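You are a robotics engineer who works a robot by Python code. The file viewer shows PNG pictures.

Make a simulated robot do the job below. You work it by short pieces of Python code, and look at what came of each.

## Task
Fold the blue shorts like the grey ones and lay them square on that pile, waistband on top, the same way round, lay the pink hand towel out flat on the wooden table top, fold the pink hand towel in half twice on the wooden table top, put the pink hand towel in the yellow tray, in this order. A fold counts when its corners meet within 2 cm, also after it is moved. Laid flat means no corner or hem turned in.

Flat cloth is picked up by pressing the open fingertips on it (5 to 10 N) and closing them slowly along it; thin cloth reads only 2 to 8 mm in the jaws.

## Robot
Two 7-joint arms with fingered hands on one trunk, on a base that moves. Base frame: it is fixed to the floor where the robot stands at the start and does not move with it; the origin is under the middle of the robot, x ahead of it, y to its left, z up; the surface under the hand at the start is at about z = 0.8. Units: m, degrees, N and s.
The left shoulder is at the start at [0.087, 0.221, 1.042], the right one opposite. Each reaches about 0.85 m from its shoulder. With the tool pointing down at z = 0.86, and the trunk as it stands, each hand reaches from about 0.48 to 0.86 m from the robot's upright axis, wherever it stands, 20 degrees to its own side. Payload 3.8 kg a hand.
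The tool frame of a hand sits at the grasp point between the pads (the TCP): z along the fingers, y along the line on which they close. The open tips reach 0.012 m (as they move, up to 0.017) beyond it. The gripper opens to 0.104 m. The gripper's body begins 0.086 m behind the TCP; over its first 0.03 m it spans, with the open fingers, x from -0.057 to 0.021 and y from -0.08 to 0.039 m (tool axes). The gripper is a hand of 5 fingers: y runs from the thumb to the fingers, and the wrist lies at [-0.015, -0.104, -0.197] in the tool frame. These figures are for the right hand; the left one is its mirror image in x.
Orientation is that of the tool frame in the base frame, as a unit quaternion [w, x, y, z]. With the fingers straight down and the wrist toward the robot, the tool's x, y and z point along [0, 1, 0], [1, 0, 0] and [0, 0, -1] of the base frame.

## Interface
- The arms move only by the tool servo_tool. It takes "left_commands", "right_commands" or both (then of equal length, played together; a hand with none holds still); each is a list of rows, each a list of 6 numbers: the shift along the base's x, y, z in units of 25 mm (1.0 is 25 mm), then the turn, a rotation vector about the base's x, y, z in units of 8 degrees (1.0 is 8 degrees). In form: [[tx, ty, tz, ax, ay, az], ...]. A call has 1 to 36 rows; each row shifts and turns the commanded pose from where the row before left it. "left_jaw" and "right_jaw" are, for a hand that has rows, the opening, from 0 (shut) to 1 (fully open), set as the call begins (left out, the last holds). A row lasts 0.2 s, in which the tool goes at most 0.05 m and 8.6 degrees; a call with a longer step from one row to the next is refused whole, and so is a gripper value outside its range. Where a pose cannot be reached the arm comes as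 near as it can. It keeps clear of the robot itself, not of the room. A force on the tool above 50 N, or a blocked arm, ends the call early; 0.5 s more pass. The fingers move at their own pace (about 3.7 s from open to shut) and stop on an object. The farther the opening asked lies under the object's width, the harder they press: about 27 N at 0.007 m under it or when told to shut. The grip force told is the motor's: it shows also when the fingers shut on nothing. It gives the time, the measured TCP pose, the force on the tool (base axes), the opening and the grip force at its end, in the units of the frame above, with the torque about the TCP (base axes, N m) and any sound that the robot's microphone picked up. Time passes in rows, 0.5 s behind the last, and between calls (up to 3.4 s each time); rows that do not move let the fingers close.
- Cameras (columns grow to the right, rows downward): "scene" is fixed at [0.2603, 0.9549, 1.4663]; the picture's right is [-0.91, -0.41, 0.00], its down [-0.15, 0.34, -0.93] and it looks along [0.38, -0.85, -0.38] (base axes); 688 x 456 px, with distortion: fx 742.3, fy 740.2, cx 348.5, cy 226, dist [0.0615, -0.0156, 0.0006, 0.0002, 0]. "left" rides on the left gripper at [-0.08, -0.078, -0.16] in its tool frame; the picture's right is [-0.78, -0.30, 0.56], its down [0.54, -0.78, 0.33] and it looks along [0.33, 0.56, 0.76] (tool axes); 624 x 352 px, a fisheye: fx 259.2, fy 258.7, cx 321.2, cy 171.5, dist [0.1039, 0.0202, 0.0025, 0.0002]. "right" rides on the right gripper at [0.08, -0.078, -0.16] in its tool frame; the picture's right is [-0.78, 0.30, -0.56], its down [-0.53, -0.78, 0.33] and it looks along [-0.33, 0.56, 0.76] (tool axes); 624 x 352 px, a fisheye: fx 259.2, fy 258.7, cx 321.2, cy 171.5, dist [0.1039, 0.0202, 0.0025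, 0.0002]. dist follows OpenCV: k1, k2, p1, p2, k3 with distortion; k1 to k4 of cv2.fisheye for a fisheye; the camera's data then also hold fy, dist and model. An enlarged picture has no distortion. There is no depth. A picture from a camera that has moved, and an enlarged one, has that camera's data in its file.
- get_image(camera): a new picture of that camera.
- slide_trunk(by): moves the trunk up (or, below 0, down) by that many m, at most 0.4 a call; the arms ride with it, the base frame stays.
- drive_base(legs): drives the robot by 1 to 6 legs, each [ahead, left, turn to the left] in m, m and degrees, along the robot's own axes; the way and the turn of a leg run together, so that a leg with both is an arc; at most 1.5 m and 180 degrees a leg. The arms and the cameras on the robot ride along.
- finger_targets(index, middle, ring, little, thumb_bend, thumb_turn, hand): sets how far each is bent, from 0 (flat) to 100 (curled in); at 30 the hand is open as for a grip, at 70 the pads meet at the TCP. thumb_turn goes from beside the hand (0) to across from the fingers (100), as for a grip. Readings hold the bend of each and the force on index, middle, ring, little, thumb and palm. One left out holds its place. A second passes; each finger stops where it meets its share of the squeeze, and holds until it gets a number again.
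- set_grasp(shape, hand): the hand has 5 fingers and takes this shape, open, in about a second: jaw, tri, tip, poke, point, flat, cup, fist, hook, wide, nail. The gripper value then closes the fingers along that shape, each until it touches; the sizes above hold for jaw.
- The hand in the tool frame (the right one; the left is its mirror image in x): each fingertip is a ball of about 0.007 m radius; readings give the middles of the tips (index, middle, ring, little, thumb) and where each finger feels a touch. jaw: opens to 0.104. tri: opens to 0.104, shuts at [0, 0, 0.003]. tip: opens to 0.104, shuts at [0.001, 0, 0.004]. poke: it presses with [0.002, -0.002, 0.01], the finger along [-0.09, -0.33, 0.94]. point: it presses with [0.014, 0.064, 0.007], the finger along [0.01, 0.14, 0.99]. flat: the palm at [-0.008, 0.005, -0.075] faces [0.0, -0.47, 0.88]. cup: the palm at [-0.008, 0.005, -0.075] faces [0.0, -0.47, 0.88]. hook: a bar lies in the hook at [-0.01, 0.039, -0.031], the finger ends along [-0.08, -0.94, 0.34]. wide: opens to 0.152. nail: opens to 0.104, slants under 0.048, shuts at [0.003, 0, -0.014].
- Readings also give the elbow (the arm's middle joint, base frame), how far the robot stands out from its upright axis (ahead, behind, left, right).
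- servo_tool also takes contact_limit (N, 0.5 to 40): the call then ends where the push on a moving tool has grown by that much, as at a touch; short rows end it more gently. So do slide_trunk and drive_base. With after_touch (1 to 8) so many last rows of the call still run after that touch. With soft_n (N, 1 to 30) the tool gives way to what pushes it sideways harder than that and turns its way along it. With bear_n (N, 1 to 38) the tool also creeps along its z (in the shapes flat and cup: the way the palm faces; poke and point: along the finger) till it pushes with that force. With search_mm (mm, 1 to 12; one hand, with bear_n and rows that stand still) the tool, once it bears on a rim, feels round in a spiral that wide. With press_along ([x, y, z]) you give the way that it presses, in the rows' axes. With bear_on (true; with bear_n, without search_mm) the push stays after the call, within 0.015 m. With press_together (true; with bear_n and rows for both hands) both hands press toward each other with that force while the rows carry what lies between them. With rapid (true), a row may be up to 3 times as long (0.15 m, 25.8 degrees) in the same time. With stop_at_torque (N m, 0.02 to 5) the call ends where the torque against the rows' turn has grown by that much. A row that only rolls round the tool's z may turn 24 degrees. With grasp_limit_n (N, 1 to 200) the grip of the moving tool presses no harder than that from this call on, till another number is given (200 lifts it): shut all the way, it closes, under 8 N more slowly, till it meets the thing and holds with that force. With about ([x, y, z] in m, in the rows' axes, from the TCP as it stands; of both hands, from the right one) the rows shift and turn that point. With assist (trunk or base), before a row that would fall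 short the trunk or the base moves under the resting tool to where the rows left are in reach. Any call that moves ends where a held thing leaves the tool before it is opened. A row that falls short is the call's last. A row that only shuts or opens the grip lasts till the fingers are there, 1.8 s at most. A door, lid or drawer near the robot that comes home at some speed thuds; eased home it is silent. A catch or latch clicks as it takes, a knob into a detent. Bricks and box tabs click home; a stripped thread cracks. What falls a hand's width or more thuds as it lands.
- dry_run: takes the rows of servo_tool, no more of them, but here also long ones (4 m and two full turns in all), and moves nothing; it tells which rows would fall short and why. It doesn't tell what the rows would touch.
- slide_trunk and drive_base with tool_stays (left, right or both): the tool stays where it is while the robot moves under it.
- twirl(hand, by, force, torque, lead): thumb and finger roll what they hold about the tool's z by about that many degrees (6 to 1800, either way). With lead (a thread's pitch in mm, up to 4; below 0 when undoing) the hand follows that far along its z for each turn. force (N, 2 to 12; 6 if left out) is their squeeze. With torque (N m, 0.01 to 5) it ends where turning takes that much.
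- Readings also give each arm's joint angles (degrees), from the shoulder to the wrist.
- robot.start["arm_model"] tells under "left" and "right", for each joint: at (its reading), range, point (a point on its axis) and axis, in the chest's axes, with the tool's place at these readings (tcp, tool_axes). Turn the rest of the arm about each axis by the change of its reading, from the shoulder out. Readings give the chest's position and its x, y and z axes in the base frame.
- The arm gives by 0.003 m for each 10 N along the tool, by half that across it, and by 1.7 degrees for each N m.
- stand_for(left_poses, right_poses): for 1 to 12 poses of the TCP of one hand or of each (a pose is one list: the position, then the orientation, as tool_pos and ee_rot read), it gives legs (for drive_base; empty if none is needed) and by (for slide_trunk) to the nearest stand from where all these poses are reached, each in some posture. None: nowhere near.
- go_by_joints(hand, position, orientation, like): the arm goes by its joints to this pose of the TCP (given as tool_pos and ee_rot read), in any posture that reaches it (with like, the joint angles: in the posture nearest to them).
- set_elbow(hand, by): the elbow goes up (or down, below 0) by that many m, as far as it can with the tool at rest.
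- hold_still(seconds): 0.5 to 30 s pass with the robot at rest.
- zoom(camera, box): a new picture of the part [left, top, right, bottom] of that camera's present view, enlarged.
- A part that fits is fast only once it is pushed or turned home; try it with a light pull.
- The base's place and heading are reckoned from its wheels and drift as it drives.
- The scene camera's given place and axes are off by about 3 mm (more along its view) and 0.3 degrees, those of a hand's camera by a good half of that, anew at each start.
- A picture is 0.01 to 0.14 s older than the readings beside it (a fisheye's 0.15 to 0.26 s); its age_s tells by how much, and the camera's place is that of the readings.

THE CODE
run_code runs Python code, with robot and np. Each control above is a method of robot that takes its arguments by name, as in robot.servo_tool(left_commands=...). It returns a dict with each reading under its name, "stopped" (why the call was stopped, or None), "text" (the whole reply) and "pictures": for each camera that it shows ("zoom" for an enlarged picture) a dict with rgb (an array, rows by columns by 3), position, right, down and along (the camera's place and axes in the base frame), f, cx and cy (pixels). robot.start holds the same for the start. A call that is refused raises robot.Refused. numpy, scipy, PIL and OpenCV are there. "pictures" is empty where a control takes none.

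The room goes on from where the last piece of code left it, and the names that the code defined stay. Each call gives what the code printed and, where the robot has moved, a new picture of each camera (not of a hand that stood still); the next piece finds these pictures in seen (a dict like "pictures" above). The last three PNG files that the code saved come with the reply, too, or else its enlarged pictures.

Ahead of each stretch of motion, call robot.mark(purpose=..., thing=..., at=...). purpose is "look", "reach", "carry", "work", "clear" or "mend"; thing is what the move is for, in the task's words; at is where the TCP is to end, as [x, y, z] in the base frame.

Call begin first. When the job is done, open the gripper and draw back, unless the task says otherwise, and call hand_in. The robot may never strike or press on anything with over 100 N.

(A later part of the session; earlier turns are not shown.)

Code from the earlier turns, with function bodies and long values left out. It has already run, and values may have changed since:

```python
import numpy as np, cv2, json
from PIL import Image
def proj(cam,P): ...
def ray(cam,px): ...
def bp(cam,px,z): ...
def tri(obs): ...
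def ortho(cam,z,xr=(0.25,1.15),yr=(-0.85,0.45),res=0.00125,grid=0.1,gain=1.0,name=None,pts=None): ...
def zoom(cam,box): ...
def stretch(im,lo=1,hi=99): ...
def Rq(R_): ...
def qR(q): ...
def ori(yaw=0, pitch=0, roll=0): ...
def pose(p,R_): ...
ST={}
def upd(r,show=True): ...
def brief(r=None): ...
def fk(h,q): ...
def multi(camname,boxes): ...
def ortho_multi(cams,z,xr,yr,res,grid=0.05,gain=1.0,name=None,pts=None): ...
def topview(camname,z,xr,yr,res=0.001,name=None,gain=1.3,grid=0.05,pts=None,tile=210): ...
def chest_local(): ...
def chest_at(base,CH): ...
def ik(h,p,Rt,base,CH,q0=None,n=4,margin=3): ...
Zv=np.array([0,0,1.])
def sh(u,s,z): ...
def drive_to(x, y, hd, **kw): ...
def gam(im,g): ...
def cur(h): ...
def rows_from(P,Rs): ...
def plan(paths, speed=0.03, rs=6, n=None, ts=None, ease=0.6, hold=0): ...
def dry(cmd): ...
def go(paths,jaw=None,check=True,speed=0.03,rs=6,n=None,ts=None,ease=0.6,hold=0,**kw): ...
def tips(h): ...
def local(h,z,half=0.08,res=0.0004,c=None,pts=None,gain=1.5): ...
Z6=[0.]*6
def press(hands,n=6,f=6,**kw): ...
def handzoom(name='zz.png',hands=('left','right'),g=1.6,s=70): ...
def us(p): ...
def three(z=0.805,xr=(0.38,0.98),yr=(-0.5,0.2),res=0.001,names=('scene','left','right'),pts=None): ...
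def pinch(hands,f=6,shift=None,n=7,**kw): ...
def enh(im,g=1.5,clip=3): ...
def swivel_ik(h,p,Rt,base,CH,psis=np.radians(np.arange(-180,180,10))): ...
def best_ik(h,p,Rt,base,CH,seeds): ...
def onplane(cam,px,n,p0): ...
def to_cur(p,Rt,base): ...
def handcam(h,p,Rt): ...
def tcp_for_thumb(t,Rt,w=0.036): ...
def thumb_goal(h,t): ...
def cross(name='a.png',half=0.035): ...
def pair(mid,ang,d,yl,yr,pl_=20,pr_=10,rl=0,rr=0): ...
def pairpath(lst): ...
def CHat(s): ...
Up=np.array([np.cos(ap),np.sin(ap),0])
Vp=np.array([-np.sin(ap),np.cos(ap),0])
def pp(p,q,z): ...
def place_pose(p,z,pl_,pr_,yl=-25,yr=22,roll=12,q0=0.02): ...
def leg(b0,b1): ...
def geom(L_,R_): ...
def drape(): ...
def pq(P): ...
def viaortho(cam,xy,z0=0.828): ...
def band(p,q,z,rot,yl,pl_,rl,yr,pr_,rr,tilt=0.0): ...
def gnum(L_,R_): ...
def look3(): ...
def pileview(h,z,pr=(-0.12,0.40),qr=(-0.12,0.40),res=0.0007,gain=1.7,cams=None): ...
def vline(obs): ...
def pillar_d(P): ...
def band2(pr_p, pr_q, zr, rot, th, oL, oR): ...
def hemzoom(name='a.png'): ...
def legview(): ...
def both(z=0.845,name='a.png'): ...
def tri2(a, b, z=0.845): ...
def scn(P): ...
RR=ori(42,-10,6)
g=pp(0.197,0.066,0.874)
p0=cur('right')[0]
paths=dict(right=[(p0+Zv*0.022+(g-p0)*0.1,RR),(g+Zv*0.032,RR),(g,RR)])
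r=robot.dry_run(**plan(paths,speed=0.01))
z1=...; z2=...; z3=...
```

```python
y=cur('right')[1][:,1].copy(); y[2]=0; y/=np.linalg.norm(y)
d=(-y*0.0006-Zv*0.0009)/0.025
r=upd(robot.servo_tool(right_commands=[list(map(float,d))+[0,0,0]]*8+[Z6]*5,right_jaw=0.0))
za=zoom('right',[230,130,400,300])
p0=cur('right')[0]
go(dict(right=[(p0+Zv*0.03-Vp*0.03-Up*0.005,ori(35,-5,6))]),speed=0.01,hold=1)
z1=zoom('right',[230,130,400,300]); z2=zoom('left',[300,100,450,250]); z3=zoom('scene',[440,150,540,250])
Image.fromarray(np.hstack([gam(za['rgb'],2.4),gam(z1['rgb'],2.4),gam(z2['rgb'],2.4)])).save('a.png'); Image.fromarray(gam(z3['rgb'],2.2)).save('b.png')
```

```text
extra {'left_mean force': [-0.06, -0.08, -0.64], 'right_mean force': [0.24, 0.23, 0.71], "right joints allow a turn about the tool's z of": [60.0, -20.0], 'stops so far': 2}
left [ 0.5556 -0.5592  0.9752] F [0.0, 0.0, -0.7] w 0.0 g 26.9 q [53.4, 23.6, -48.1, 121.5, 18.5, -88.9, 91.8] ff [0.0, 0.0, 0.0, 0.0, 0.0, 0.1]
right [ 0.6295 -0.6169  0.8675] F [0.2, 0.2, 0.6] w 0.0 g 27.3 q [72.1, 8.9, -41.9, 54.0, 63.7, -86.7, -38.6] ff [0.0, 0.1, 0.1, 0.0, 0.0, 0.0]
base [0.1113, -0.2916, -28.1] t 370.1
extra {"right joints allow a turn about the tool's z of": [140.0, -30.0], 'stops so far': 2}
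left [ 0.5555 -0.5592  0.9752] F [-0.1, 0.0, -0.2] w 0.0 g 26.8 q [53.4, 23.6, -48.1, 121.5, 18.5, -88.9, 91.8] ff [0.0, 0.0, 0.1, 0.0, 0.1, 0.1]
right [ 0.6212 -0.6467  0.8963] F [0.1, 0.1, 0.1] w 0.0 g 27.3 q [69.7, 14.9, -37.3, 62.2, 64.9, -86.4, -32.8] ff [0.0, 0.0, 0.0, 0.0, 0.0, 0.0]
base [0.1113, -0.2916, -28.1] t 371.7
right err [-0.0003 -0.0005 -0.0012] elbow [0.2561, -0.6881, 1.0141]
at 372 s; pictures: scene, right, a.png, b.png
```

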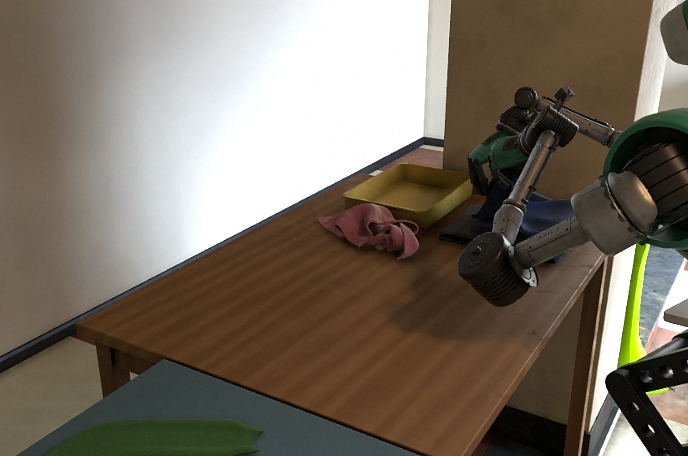

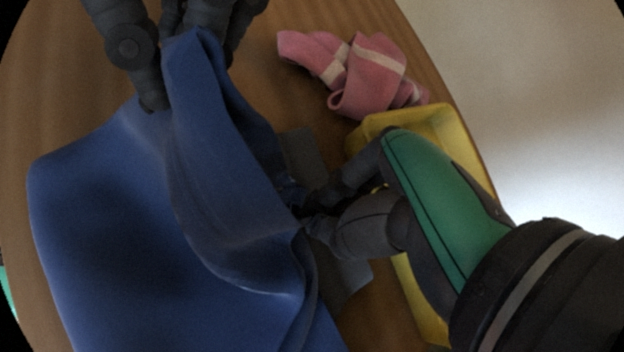

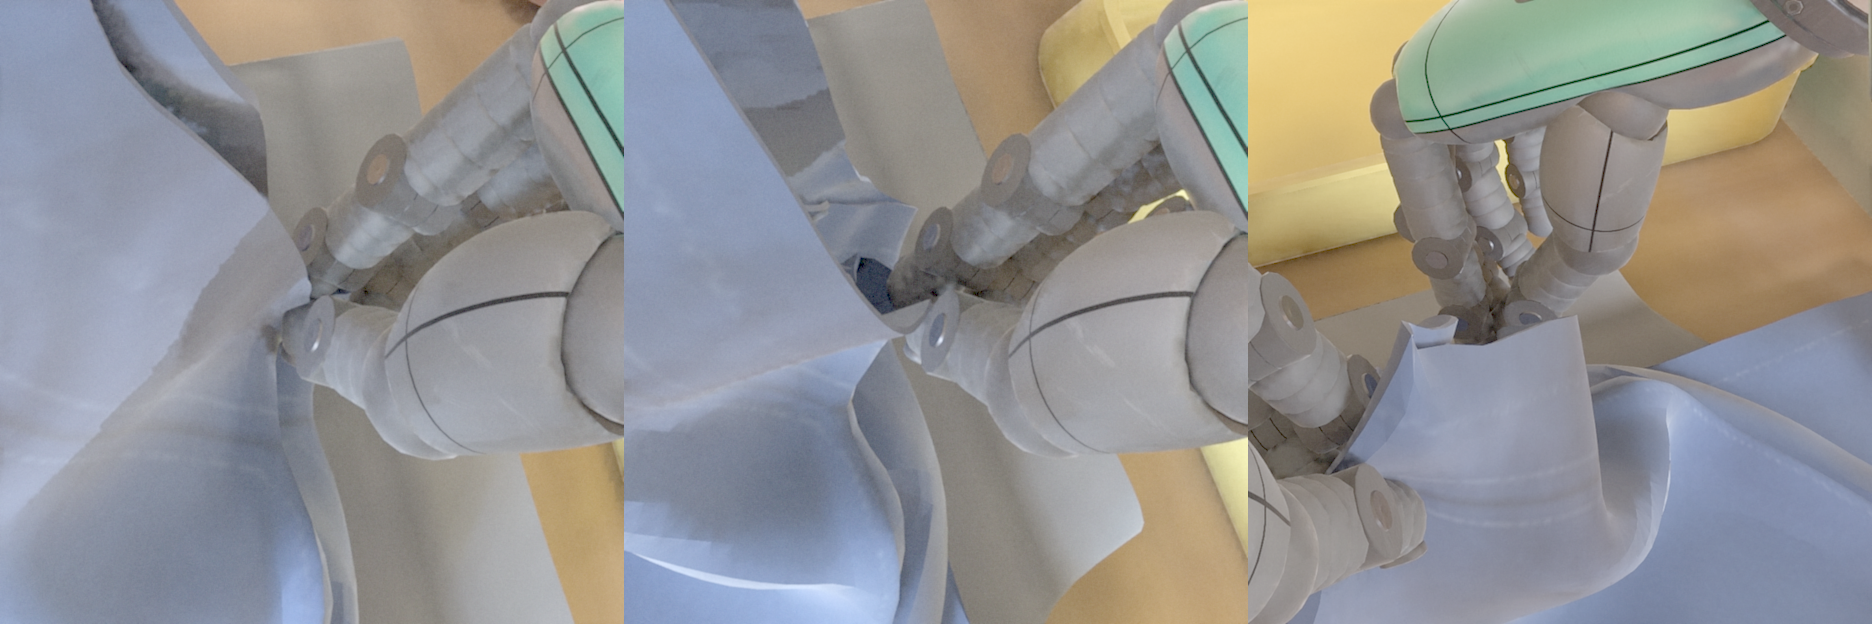

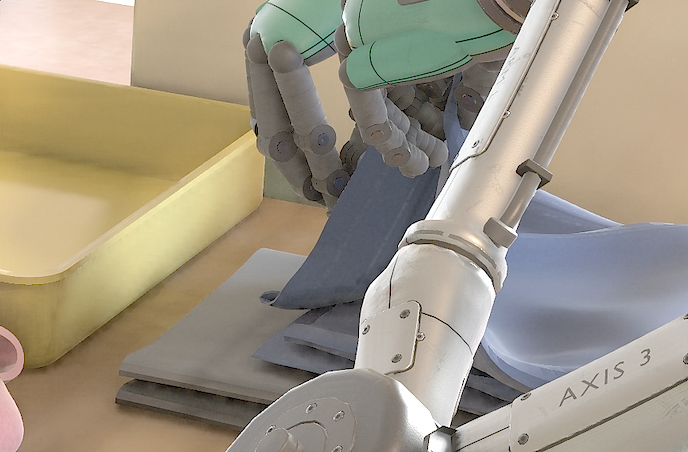

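```python
kL=(pp(0.165,0.018,0.93),ori(-10,3,-40))
kR=(pp(0.185,0.16,0.91),ori(18,0,3))
paths=dict(left=[(pp(0.135,0.02,0.96),ori(-9,3,-38)),kL],right=[(pp(0.185,0.135,0.908),ori(26,-2,5)),kR])
r=robot.dry_run(**plan(paths,speed=0.01)); print(r['text'][:200]); print(geom(kL,kR))
if 'every row is in reach' in r['text']:
    go(paths,speed=0.01,hold=1)
    z1=zoom('right',[190,90,390,290]); z2=zoom('left',[300,90,500,290]); z3=zoom('scene',[440,150,540,250])
    Image.fromarray(np.hstack([gam(z1['rgb'],2.4),gam(z2['rgb'],2.4)])).save('a.png'); Image.fromarray(gam(z3['rgb'],2.2)).save('b.png')
```

```text
every row is in reach
left fingertips at the last pose, as now bent (base frame): [[0.611, -0.571, 0.931], [0.611, -0.558, 0.921], [0.61, -0.542, 0.913], [0.615, -0.523, 0.912], [0.597, -0.564, 0.927]
wristR [ 0.52  -0.762  1.106] pillar 0.108 camdist 0.158 camR-wristL 0.255 camL-wristR 0.256
extra {"left joints allow a turn about the tool's z of": [60.0, -110.0], "right joints allow a turn about the tool's z of": [140.0, -50.0], 'stops so far': 2}
left [ 0.6056 -0.5622  0.9307] F [-0.5, 0.4, 0.2] w 0.0 g 26.9 q [47.8, 28.1, -45.5, 114.0, 20.0, -71.1, 87.3] ff [0.1, 0.0, 0.0, 0.0, 0.0, 0.0]
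right [ 0.6108 -0.7056  0.9098] F [0.2, 0.2, 0.1] w 0.0 g 27.1 q [63.8, 24.8, -33.7, 75.0, 61.0, -78.9, -19.3] ff [0.0, 0.0, 0.0, 0.1, 0.0, 0.0]
base [0.1113, -0.2916, -28.1] t 377.8
left err [0.0003 0.0004 0.0007] elbow [0.479, -0.1061, 0.9381]
right err [-0.0001  0.0003 -0.0002] elbow [0.2101, -0.7198, 0.9968]
at 378 s; pictures: scene, right, left, a.png, b.png
```

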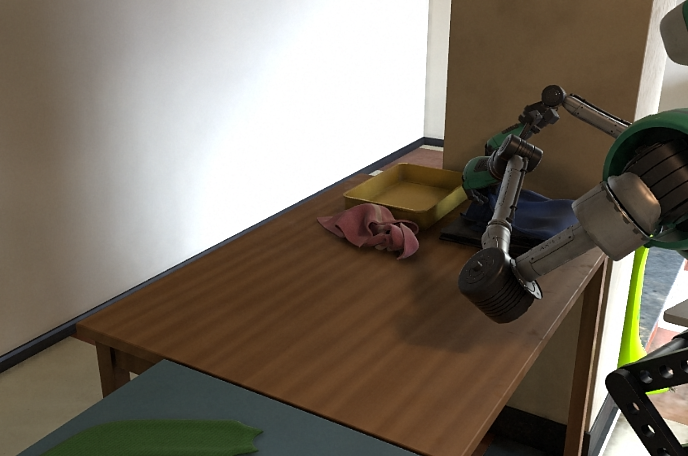

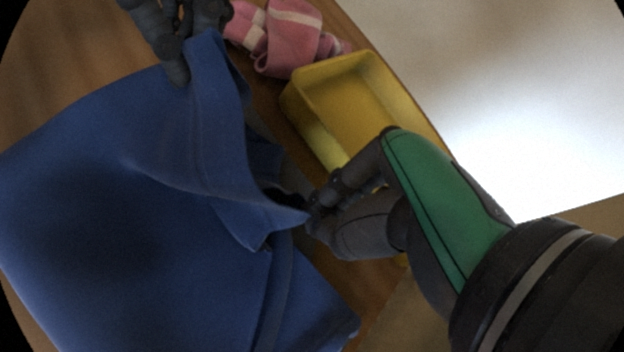

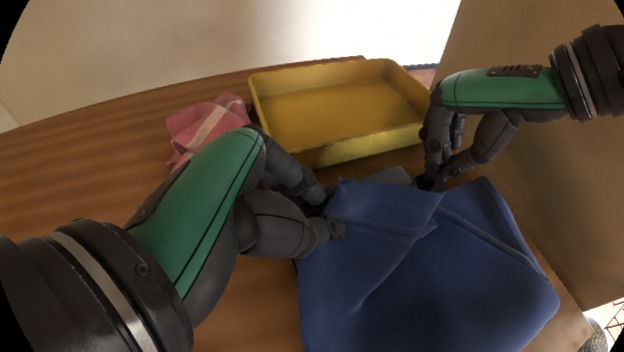

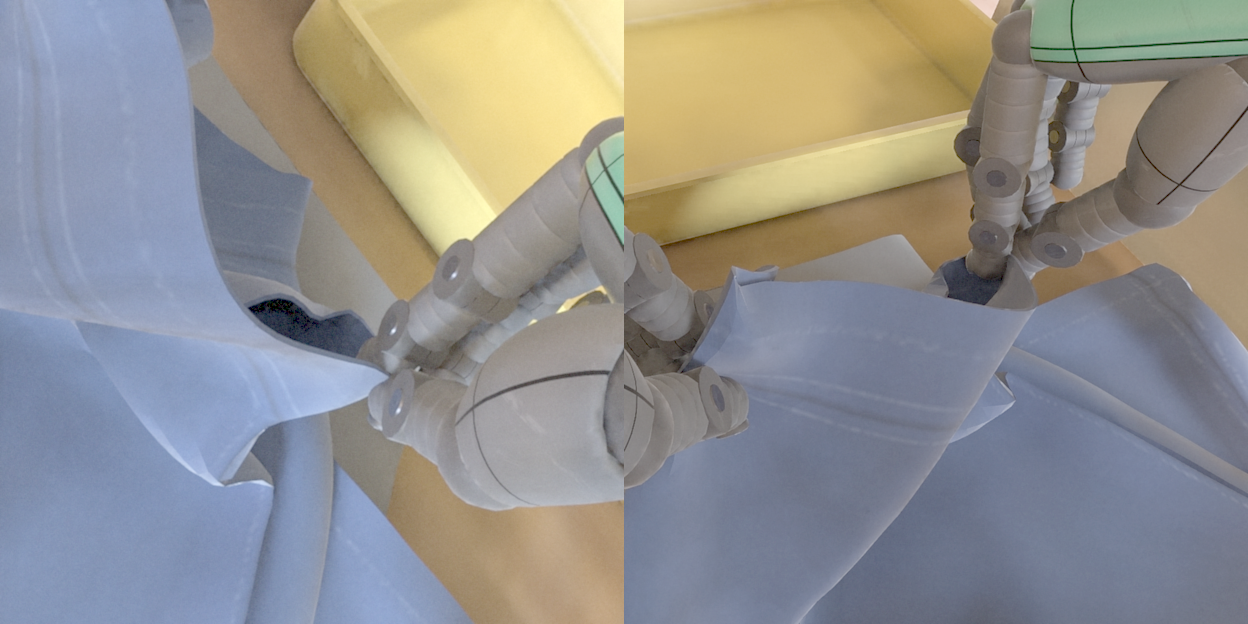

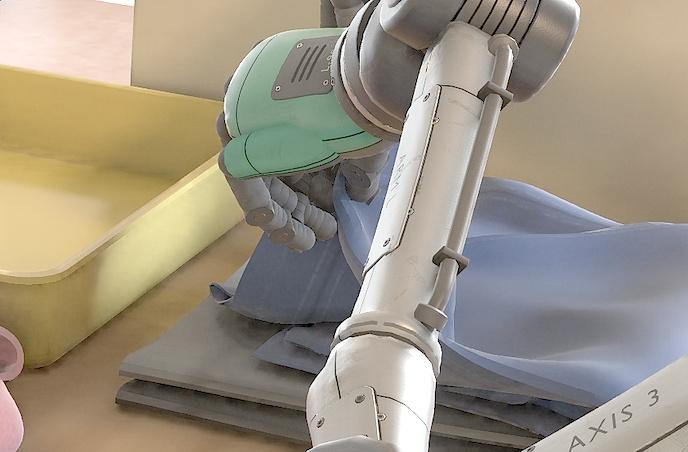

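```python
for a_,b_ in [((211,287),(312,178))]:
    P,res=tri([(z3,np.array(a_)-[8,10]),(z1,b_)]); print(pq(P),round(P[2],4),np.round(res,4))
go(dict(right=[(pp(0.165,0.168,0.885),ori(12,2,3))]),speed=0.01)
upd(robot.servo_tool(right_commands=[Z6]*3,right_jaw=0.16),False)
wp=[(pp(0.175,0.17,0.92),ori(12,2,3)),(pp(0.225,0.12,0.94),ori(10,2,8))]
r=robot.dry_run(**plan(dict(right=wp),speed=0.015)); print(r['text'][:100]); print(geom(cur('left'),wp[-1]))
go(dict(right=wp),speed=0.015,jaw=dict(right=0.3),hold=1)
Image.fromarray(pileview('right',0.83,(0.08,0.32),(-0.03,0.27),0.0003,gain=2.6)).save('a.png')
z3=zoom('scene',[440,150,540,250]); Image.fromarray(gam(z3['rgb'],2.2)).save('b.png')
```

```text
[0.254 0.09 ] 0.8395 [0.002 0.002]
extra {"right joints allow a turn about the tool's z of": [150.0, -70.0], 'stops so far': 2}
left [ 0.6055 -0.562   0.9305] F [-0.5, 0.1, 0.3] w 0.0 g 26.9 q [47.8, 28.2, -45.5, 114.0, 20.0, -71.1, 87.3] ff [0.1, 0.0, 0.0, 0.0, 0.0, 0.1]
right [ 0.5905 -0.712   0.8858] F [0.0, 0.6, 0.6] w 0.0 g 26.5 q [56.2, 29.2, -32.1, 83.7, 57.7, -75.0, -12.0] ff [0.0, 0.0, 0.0, 0.1, 0.1, 0.0]
base [0.1113, -0.2916, -28.1] t 379.3
right err [ 0.0003 -0.0002  0.0008] elbow [0.1769, -0.7262, 0.974]
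every row is in reach
right fingertips at the last pose, as now bent (base frame): [[0.67, -0.661, 0
wristR [ 0.553 -0.731  1.129] pillar 0.144 camdist 0.128 camR-wristL 0.229 camL-wristR 0.228
extra {"right joints allow a turn about the tool's z of": [110.0, -40.0], 'stops so far': 2}
left [ 0.6054 -0.5622  0.9305] F [-0.5, 0.3, 0.3] w 0.0 g 26.7 q [47.8, 28.1, -45.5, 114.0, 20.0, -71.1, 87.3] ff [0.1, 0.0, 0.1, 0.0, 0.0, 0.0]
right [ 0.6553 -0.6697  0.94  ] F [-0.1, 0.2, 0.4] w 0.0303 g 0.1 q [68.8, 17.3, -34.2, 69.1, 56.6, -77.4, -8.6] ff [0.1, 0.0, 0.1, 0.0, 0.0, 0.1]
base [0.1113, -0.2916, -28.1] t 383.4
right err [0.0006 0.0004 0.    ] elbow [0.2462, -0.6983, 1.012]
at 383 s; pictures: scene, right, a.png, b.png
```

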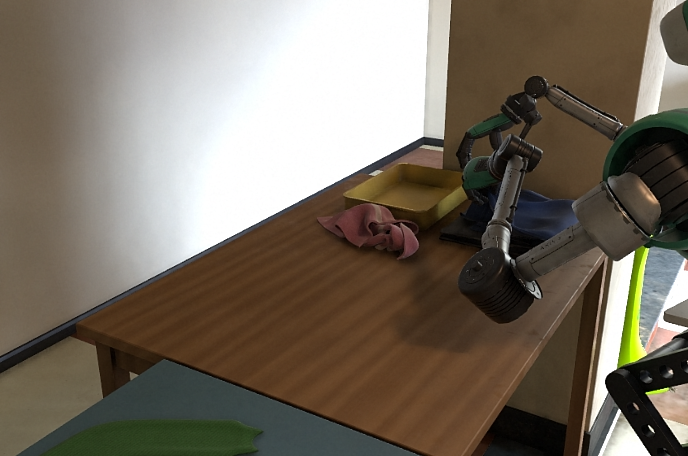

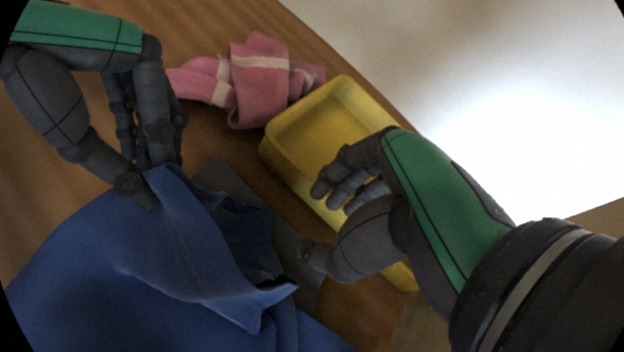

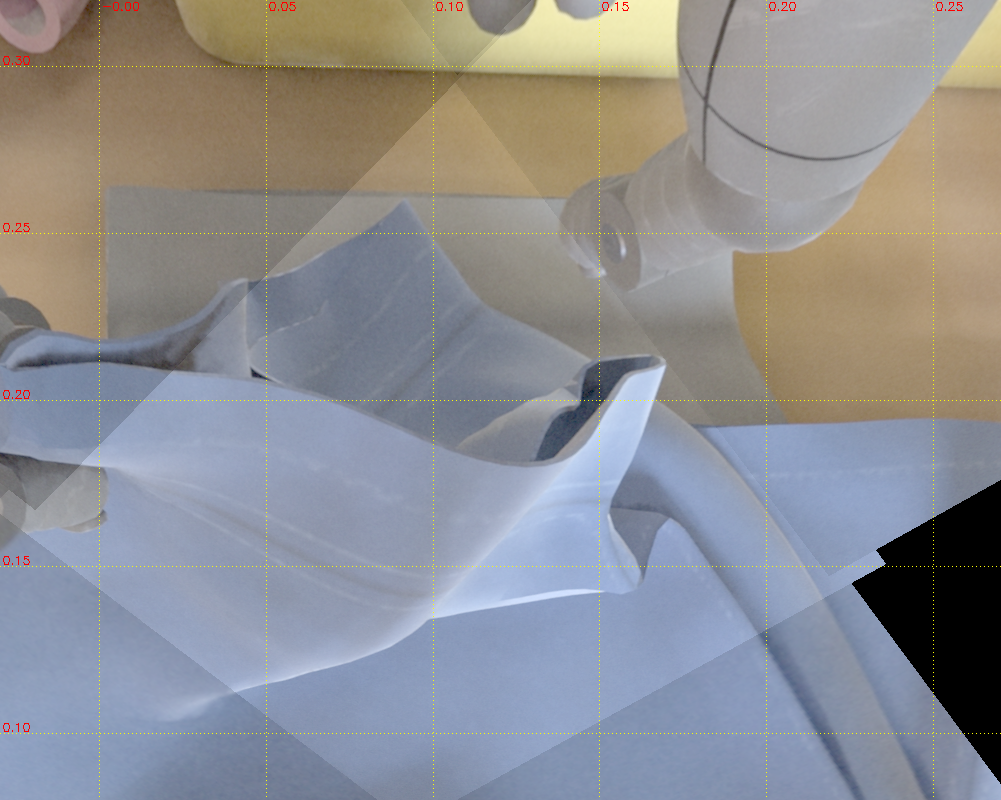

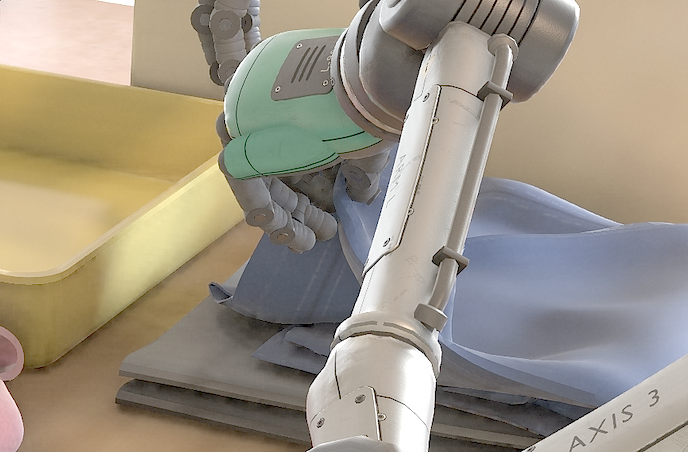

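```python
RR=ori(18,1,8)
th=np.array([0,-0.0215,0.0027])
g=pp(0.227,0.095,0.840)-RR@th
print(pq(g),g[2])
paths=dict(right=[(g+Zv*0.045+Up*0.002,RR),(g+Zv*0.004,RR)])
r=robot.dry_run(**plan(paths,speed=0.012)); print(r['text'][:100]); print(geom(cur('left'),(g,RR)))
robot.mark(purpose='mend',thing='blue shorts',at=[float(v) for v in g])
go(paths,speed=0.012,jaw=dict(right=0.27))
r=upd(robot.servo_tool(right_commands=[[0,0,-0.1,0,0,0]]*7,contact_limit=3))
print([ (pq(t).tolist(),round(t[2],4)) for t in tips('right')])
z1=zoom('right',[240,140,390,290]); z3=zoom('scene',[440,170,520,250])
Image.fromarray(gam(z1['rgb'],2.6)).save('a.png'); Image.fromarray(gam(z3['rgb'],2.2)).save('b.png')
```

```text
[0.247 0.087] 0.8430485433029208
every row is in reach
right fingertips at the last pose, as now bent (base frame): [[0.699, -0.627, 
wristR [ 0.591 -0.713  1.034] pillar 0.167 camdist 0.149 camR-wristL 0.221 camL-wristR 0.226
extra {"right joints allow a turn about the tool's z of": [100.0, -20.0], 'stops so far': 2}
left [ 0.6055 -0.5621  0.9305] F [-0.4, 0.1, 0.5] w 0.0 g 26.7 q [47.8, 28.1, -45.5, 114.0, 20.0, -71.1, 87.3] ff [0.1, 0.0, 0.0, 0.0, 0.1, 0.0]
right [ 0.6791 -0.6395  0.8473] F [-0.1, -0.4, 1.0] w 0.0291 g 0.1 q [66.9, 9.6, -36.9, 53.7, 57.7, -68.9, -22.5] ff [0.0, 0.0, 0.0, 0.0, 0.0, 0.1]
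base [0.1113, -0.2916, -28.1] t 385.9
right err [-0.0007 -0.0003  0.0003] elbow [0.266, -0.6639, 0.9991]
STOPPED: stopped in row 3 (right hand): the force on the tool changed by as much as was asked; the commanded pose now lies on the row's line, as far along as the tool got
extra {"right joints allow a turn about the tool's z of": [100.0, -20.0], 'stops so far': 2, 'stopped in row 3 (right hand)': "the force on the tool changed by as much as was asked; the commanded pose now lies on the row's line, as far along as the tool got"}
left [ 0.6054 -0.562   0.9304] F [-0.3, 0.0, 0.1] w 0.0 g 27.0 q [47.8, 28.1, -45.5, 114.0, 20.0, -71.1, 87.3] ff [0.1, 0.0, 0.0, 0.0, 0.0, 0.1]
right [ 0.6794 -0.6399  0.8464] F [0.1, -0.4, 1.9] w 0.0297 g 0.0 q [67.0, 9.5, -36.8, 53.4, 57.6, -68.9, -22.6] ff [0.0, 0.1, 0.0, 0.0, 0.1, 0.0]
base [0.1113, -0.2916, -28.1] t 387.0
[([0.263, 0.073], np.float64(0.8434)), ([0.269, 0.089], np.float64(0.8415)), ([0.278, 0.104], np.float64(0.8419)), ([0.285, 0.119], np.float64(0.8527)), ([0.227, 0.095], np.float64(0.8429))]
at 387 s; pictures: scene, right, a.png, b.png
```

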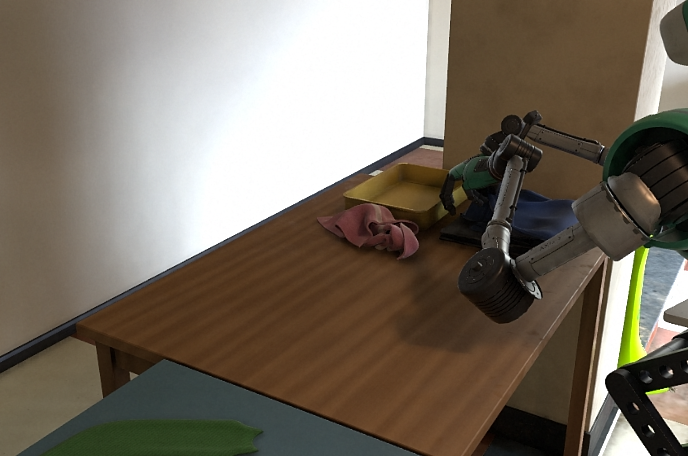

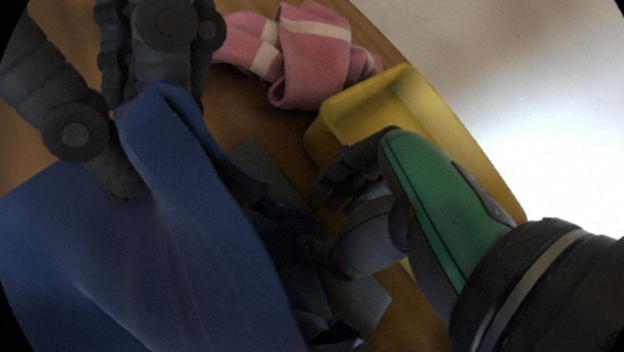

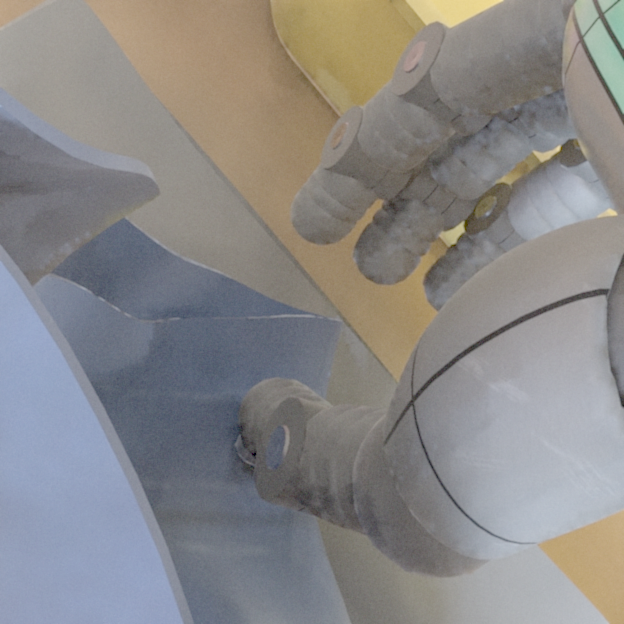

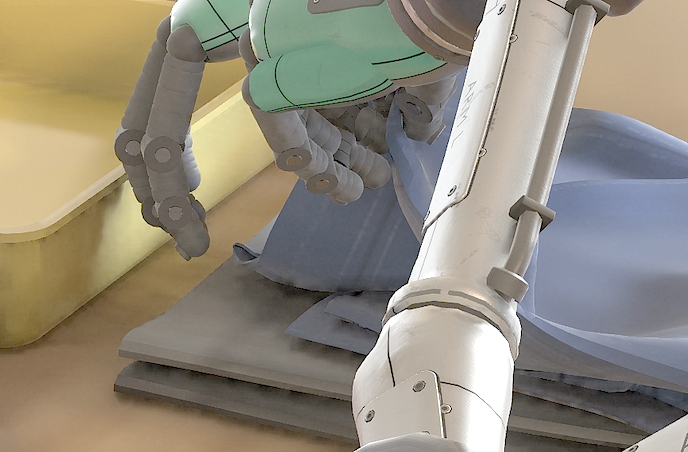

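```python
p0,R_=cur('right'); tp=p0+R_@th
RR=ori(18,-3,8)
go(dict(right=[(tp-RR@th-Zv*0.002,RR)]),n=3)
print([ (pq(t).tolist(),round(t[2],4)) for t in tips('right')])
pinch(['right'],f=4.5,shift=dict(right=-0.011),n=8)
p0=cur('right')[0]
go(dict(right=[(p0+Zv*0.025-Vp*0.02,None)]),speed=0.01,hold=1)
z1=zoom('right',[220,130,400,310]); z3=zoom('scene',[440,170,520,250])
Image.fromarray(gam(z1['rgb'],2.6)).save('a.png'); Image.fromarray(gam(z3['rgb'],2.2)).save('b.png')
```

```text
extra {"right joints allow a turn about the tool's z of": [90.0, -20.0], 'stops so far': 2}
left [ 0.6053 -0.562   0.9305] F [-0.4, -0.1, 0.2] w 0.0 g 27.5 q [47.8, 28.1, -45.5, 114.0, 20.0, -71.1, 87.3] ff [0.0, 0.1, 0.1, 0.0, 0.0, 0.0]
right [ 0.6794 -0.6393  0.8449] F [0.7, -0.2, 4.4] w 0.0273 g 0.1 q [70.4, 7.1, -37.9, 47.4, 57.4, -71.2, -23.5] ff [0.1, 0.1, 0.0, 0.1, 0.0, 0.0]
base [0.1113, -0.2916, -28.1] t 388.1
right err [-0.0001  0.0004  0.0019] elbow [0.28, -0.6558, 1.0142]
[([0.263, 0.073], np.float64(0.8406)), ([0.269, 0.088], np.float64(0.8386)), ([0.278, 0.103], np.float64(0.8387)), ([0.285, 0.118], np.float64(0.8493)), ([0.228, 0.095], np.float64(0.8426))]
STOPPED: stopped in row 5 (right hand): the held thing left the tool; the commanded pose is now the measured one
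extra {"right joints allow a turn about the tool's z of": [100.0, -20.0], 'stops so far': 2, 'stopped in row 5 (right hand)': 'the held thing left the tool; the commanded pose is now the measured one'}
left [ 0.6051 -0.5621  0.9307] F [-0.3, 0.2, 0.1] w 0.0 g 26.2 q [47.8, 28.1, -45.5, 114.0, 20.0, -71.1, 87.3] ff [0.0, 0.0, 0.0, 0.0, 0.0, 0.0]
right [ 0.6765 -0.6402  0.8445] F [0.0, -0.7, 3.2] w 0.0 g 27.3 q [69.4, 7.9, -37.8, 49.2, 57.3, -71.3, -23.1] ff [0.0, 0.0, 0.1, 0.0, 0.0, 0.1]
base [0.1112, -0.2916, -28.2] t 390.9
extra {"right joints allow a turn about the tool's z of": [100.0, -20.0], 'stops so far': 2}
left [ 0.6055 -0.5621  0.9305] F [-0.3, 0.3, 0.2] w 0.0 g 27.1 q [47.8, 28.1, -45.5, 114.0, 20.0, -71.1, 87.3] ff [0.1, 0.1, 0.0, 0.0, 0.0, 0.0]
right [ 0.6752 -0.6602  0.8684] F [-0.2, 0.0, 0.3] w 0.0015 g 2.8 q [72.2, 8.9, -36.4, 47.9, 58.5, -73.9, -24.5] ff [0.1, 0.0, 0.0, 0.0, 0.0, 0.1]
base [0.1113, -0.2916, -28.1] t 392.5
right err [ 0.0007 -0.0001 -0.0011] elbow [0.278, -0.666, 1.0229]
at 393 s; pictures: scene, right, a.png, b.png
```

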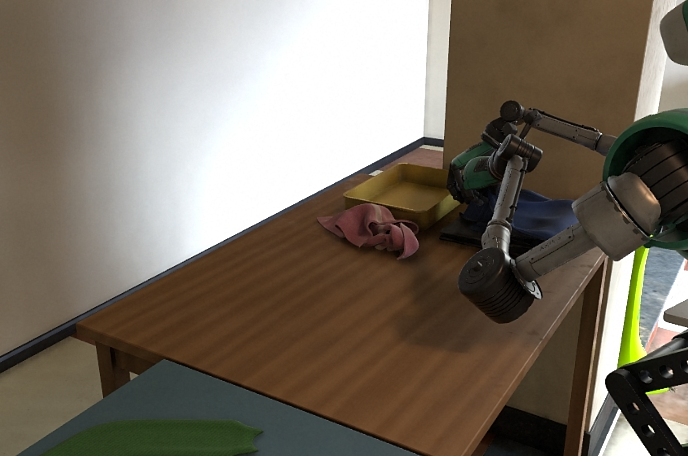

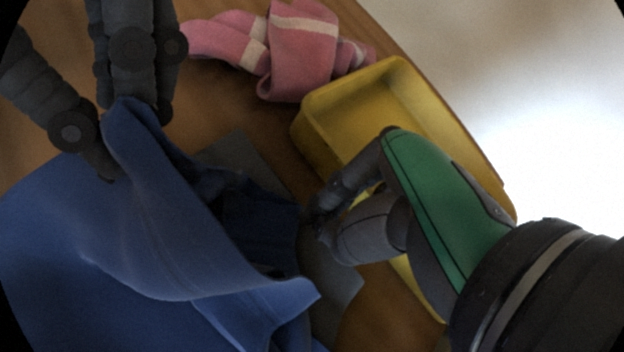

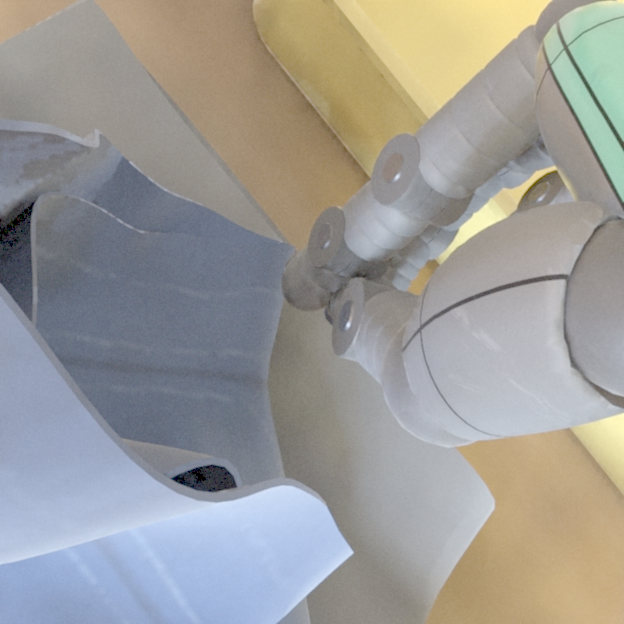

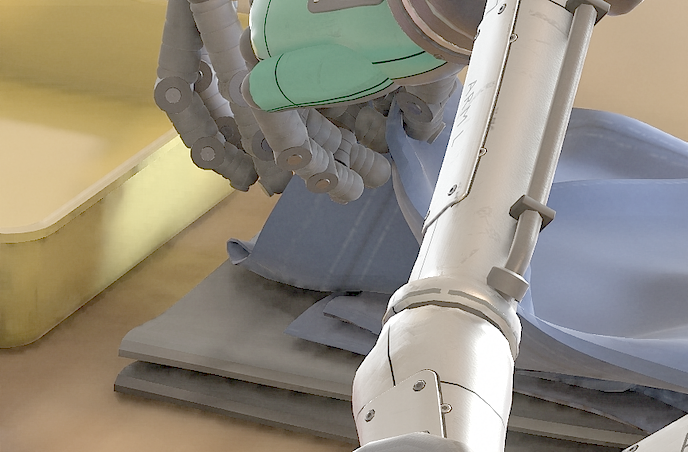

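```python
Image.fromarray(pileview('right',0.836,(0.14,0.30),(0.0,0.2),0.0002,gain=2.8)).save('a.png')
P,res=tri([(z3,np.array((229,240))-[10,12]),(z1,(291,245))]); print(pq(P),P[2],res)
```

```text
[0.257 0.094] 0.8390899219271856 [np.float64(0.0006554658764266044), np.float64(0.0006554658764264225)]
at 393 s; pictures: a.png
```

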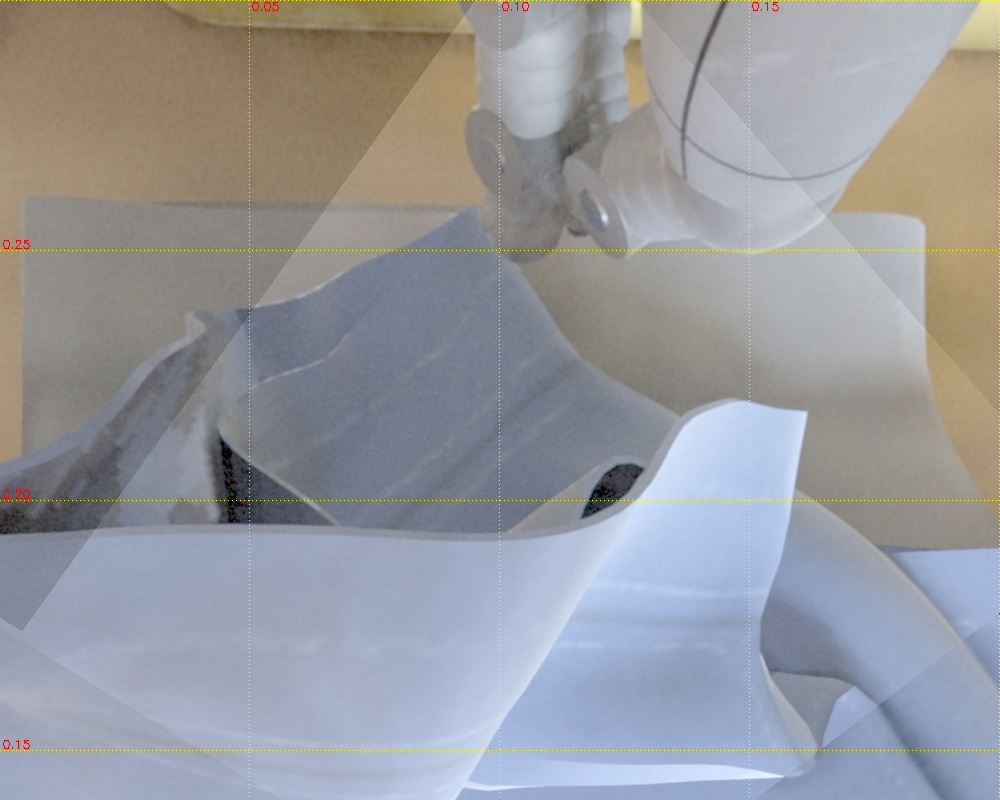

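```python
RR=ori(18,0,4)
g=pp(0.209,0.096,0.845)-RR@th
print(pq(g),g[2])
paths=dict(right=[(g+Zv*0.028+Up*0.012-Vp*0.005,RR),(g+Zv*0.012+Up*0.002,RR),(g+Zv*0.002,RR)])
r=robot.dry_run(**plan(paths,speed=0.008)); print(r['text'][:100]); print(geom(cur('left'),(g,RR)))
go(paths,speed=0.008,jaw=dict(right=0.26))
press(['right'],n=5,f=6)
print([ (pq(t).tolist(),round(t[2],4)) for t in tips('right')])
za=zoom('right',[220,130,400,310])
pinch(['right'],f=6,shift=dict(right=0.006),n=8)
p0=cur('right')[0]
go(dict(right=[(p0+Zv*0.028-Vp*0.02+Up*0.005,None)]),speed=0.01,hold=1)
z1=zoom('right',[220,130,400,310]); z3=zoom('scene',[440,170,520,250])
Image.fromarray(np.hstack([gam(za['rgb'],2.6),gam(z1['rgb'],2.6)])).save('a.png'); Image.fromarray(gam(z3['rgb'],2.2)).save('b.png')
```

```text
[0.229 0.087] 0.8476934229357015
every row is in reach
right fingertips at the last pose, as now bent (base frame): [[0.657, -0.632, 
wristR [ 0.572 -0.698  1.043] pillar 0.179 camdist 0.132 camR-wristL 0.203 camL-wristR 0.205
extra {"right joints allow a turn about the tool's z of": [90.0, -30.0], 'stops so far': 2}
left [ 0.6055 -0.5621  0.9305] F [-0.4, 0.1, 0.0] w 0.0 g 27.2 q [47.8, 28.1, -45.5, 114.0, 20.0, -71.1, 87.3] ff [0.0, 0.0, 0.0, 0.1, 0.0, 0.1]
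right [ 0.6611 -0.6379  0.8494] F [-0.1, 0.0, 0.5] w 0.027 g 0.1 q [63.4, 13.1, -38.0, 64.1, 54.2, -70.9, -18.4] ff [0.0, 0.0, 0.0, 0.1, 0.0, 0.0]
base [0.1113, -0.2916, -28.1] t 394.5
right err [-0.0006  0.0003 -0.0003] elbow [0.2481, -0.674, 0.984]
extra {'left_mean force': [-0.42, 0.22, 0.16], 'right_mean force': [0.04, -0.4, 3.57], "right joints allow a turn about the tool's z of": [80.0, -30.0], 'stops so far': 2}
left [ 0.6053 -0.5619  0.9306] F [-0.4, 0.1, 0.1] w 0.0 g 26.6 q [47.8, 28.1, -45.5, 114.0, 20.0, -71.1, 87.3] ff [0.0, 0.1, 0.1, 0.1, 0.0, 0.1]
right [ 0.6618 -0.6376  0.8454] F [0.8, 0.2, 4.6] w 0.0267 g 7.6 q [63.0, 13.0, -38.1, 63.8, 54.1, -70.2, -18.8] ff [0.0, 0.0, 0.0, 0.0, 0.0, 0.0]
base [0.1113, -0.2916, -28.1] t 396.1
[([0.242, 0.075], np.float64(0.8424)), ([0.25, 0.089], np.float64(0.8417)), ([0.255, 0.106], np.float64(0.843)), ([0.264, 0.119], np.float64(0.8539)), ([0.215, 0.092], np.float64(0.8446))]
extra {"right joints allow a turn about the tool's z of": [80.0, -30.0], 'stops so far': 2}
left [ 0.6044 -0.5616  0.9315] F [-0.3, 0.1, 0.2] w 0.0 g 26.9 q [47.8, 28.1, -45.5, 114.0, 20.0, -71.1, 87.3] ff [0.0, 0.0, 0.1, 0.1, 0.0, 0.0]
right [ 0.6668 -0.635   0.8453] F [-3.2, 0.2, 7.0] w 0.003 g 27.0 q [63.9, 11.8, -38.2, 61.6, 54.1, -69.7, -19.3] ff [0.0, 0.0, 0.0, 0.0, 0.1, 0.1]
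base [0.1112, -0.2916, -28.2] t 398.6
STOPPED: stopped in row 5 (right hand): the held thing left the tool; the commanded pose is now the measured one
extra {"right joints allow a turn about the tool's z of": [110.0, -30.0], 'stops so far': 2, 'stopped in row 5 (right hand)': 'the held thing left the tool; the commanded pose is now the measured one'}
left [ 0.6053 -0.5622  0.9307] F [-0.4, 0.5, 0.2] w 0.0 g 27.1 q [47.8, 28.1, -45.5, 114.0, 20.0, -71.1, 87.3] ff [0.1, 0.0, 0.0, 0.0, 0.0, 0.1]
right [ 0.6703 -0.6547  0.8674] F [0.0, -0.1, 0.5] w 0.0 g 26.8 q [67.1, 12.1, -36.9, 59.1, 55.5, -72.0, -21.1] ff [0.0, 0.0, 0.0, 0.0, 0.1, 0.0]
base [0.1113, -0.2916, -28.1] t 399.7
right err [ 0.0005  0.0007 -0.0059] elbow [0.2591, -0.6741, 1.0009]
at 400 s; pictures: scene, right, a.png, b.png
```

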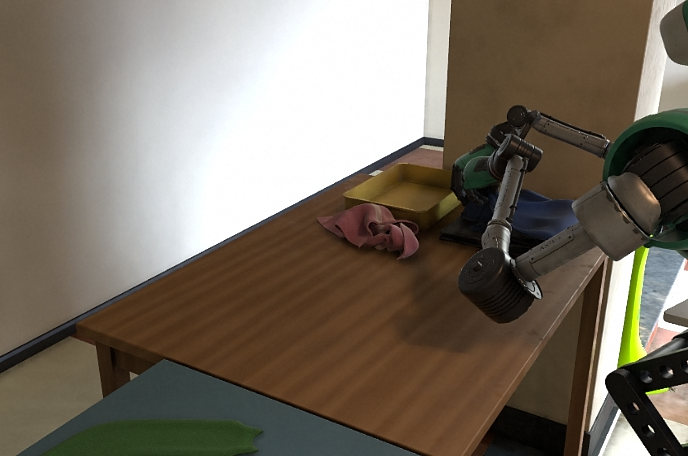

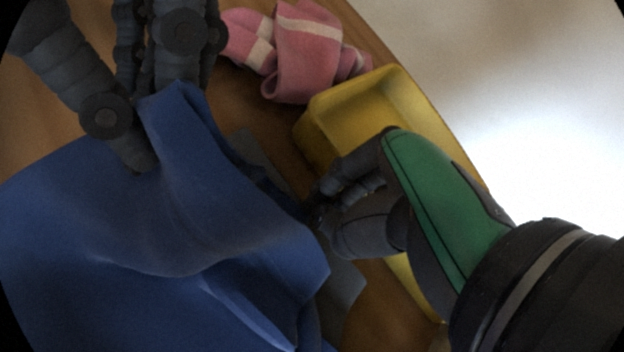

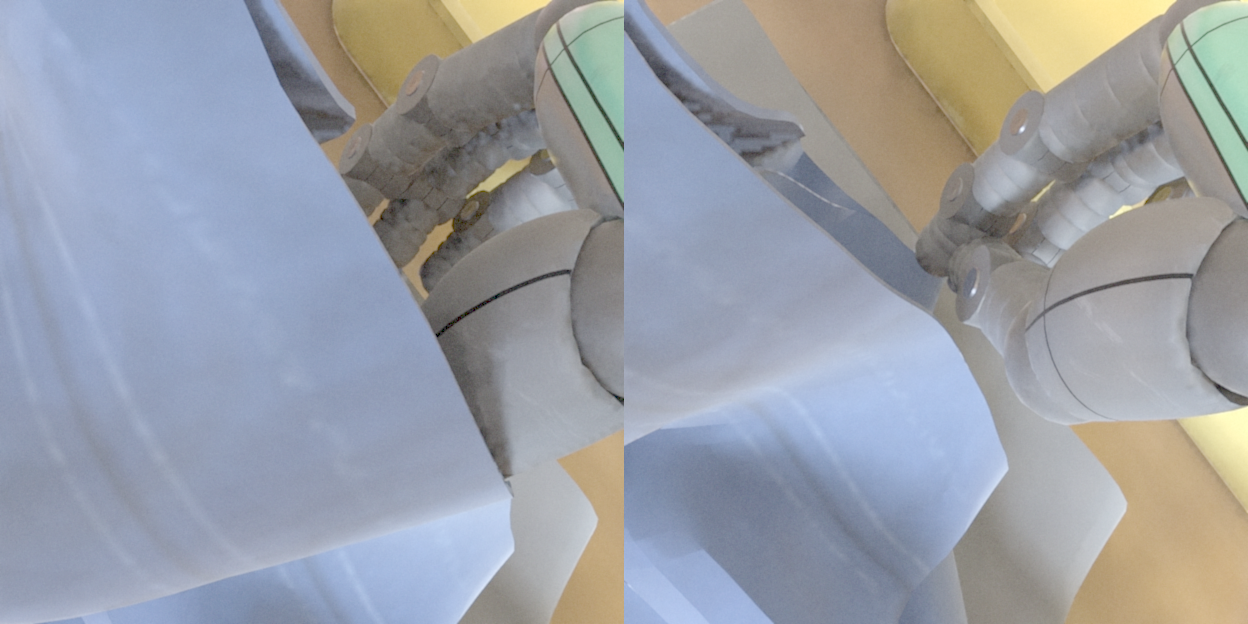

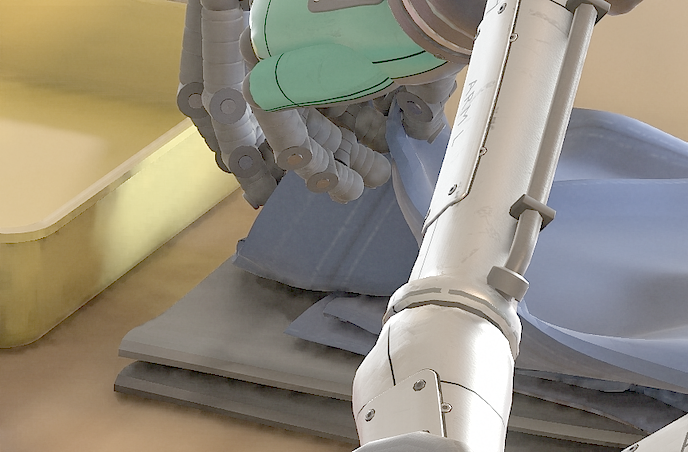

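```python
Image.fromarray(np.hstack([pileview(h,0.836,(0.10,0.32),(-0.02,0.25),0.0003,gain=2.6) for h in ('left','right')])).save('a.png')
z2=zoom('left',[300,110,480,290]); Image.fromarray(gam(z2['rgb'],2.4)).resize((900,900)).save('b.png')
print(ST['right_bend'],ST['right_fingertips'])
```

```text
[69.0, 71.0, 71.0, 71.0, 77.0, 100.0] [[0.0078, 0.0077, 0.0041], [-0.0112, 0.0041, 0.0009], [-0.0279, 0.0027, 0.0002], [-0.0415, 0.0042, -0.0125], [0.0, 0.0059, -0.0033]]
at 400 s; pictures: a.png, b.png
```

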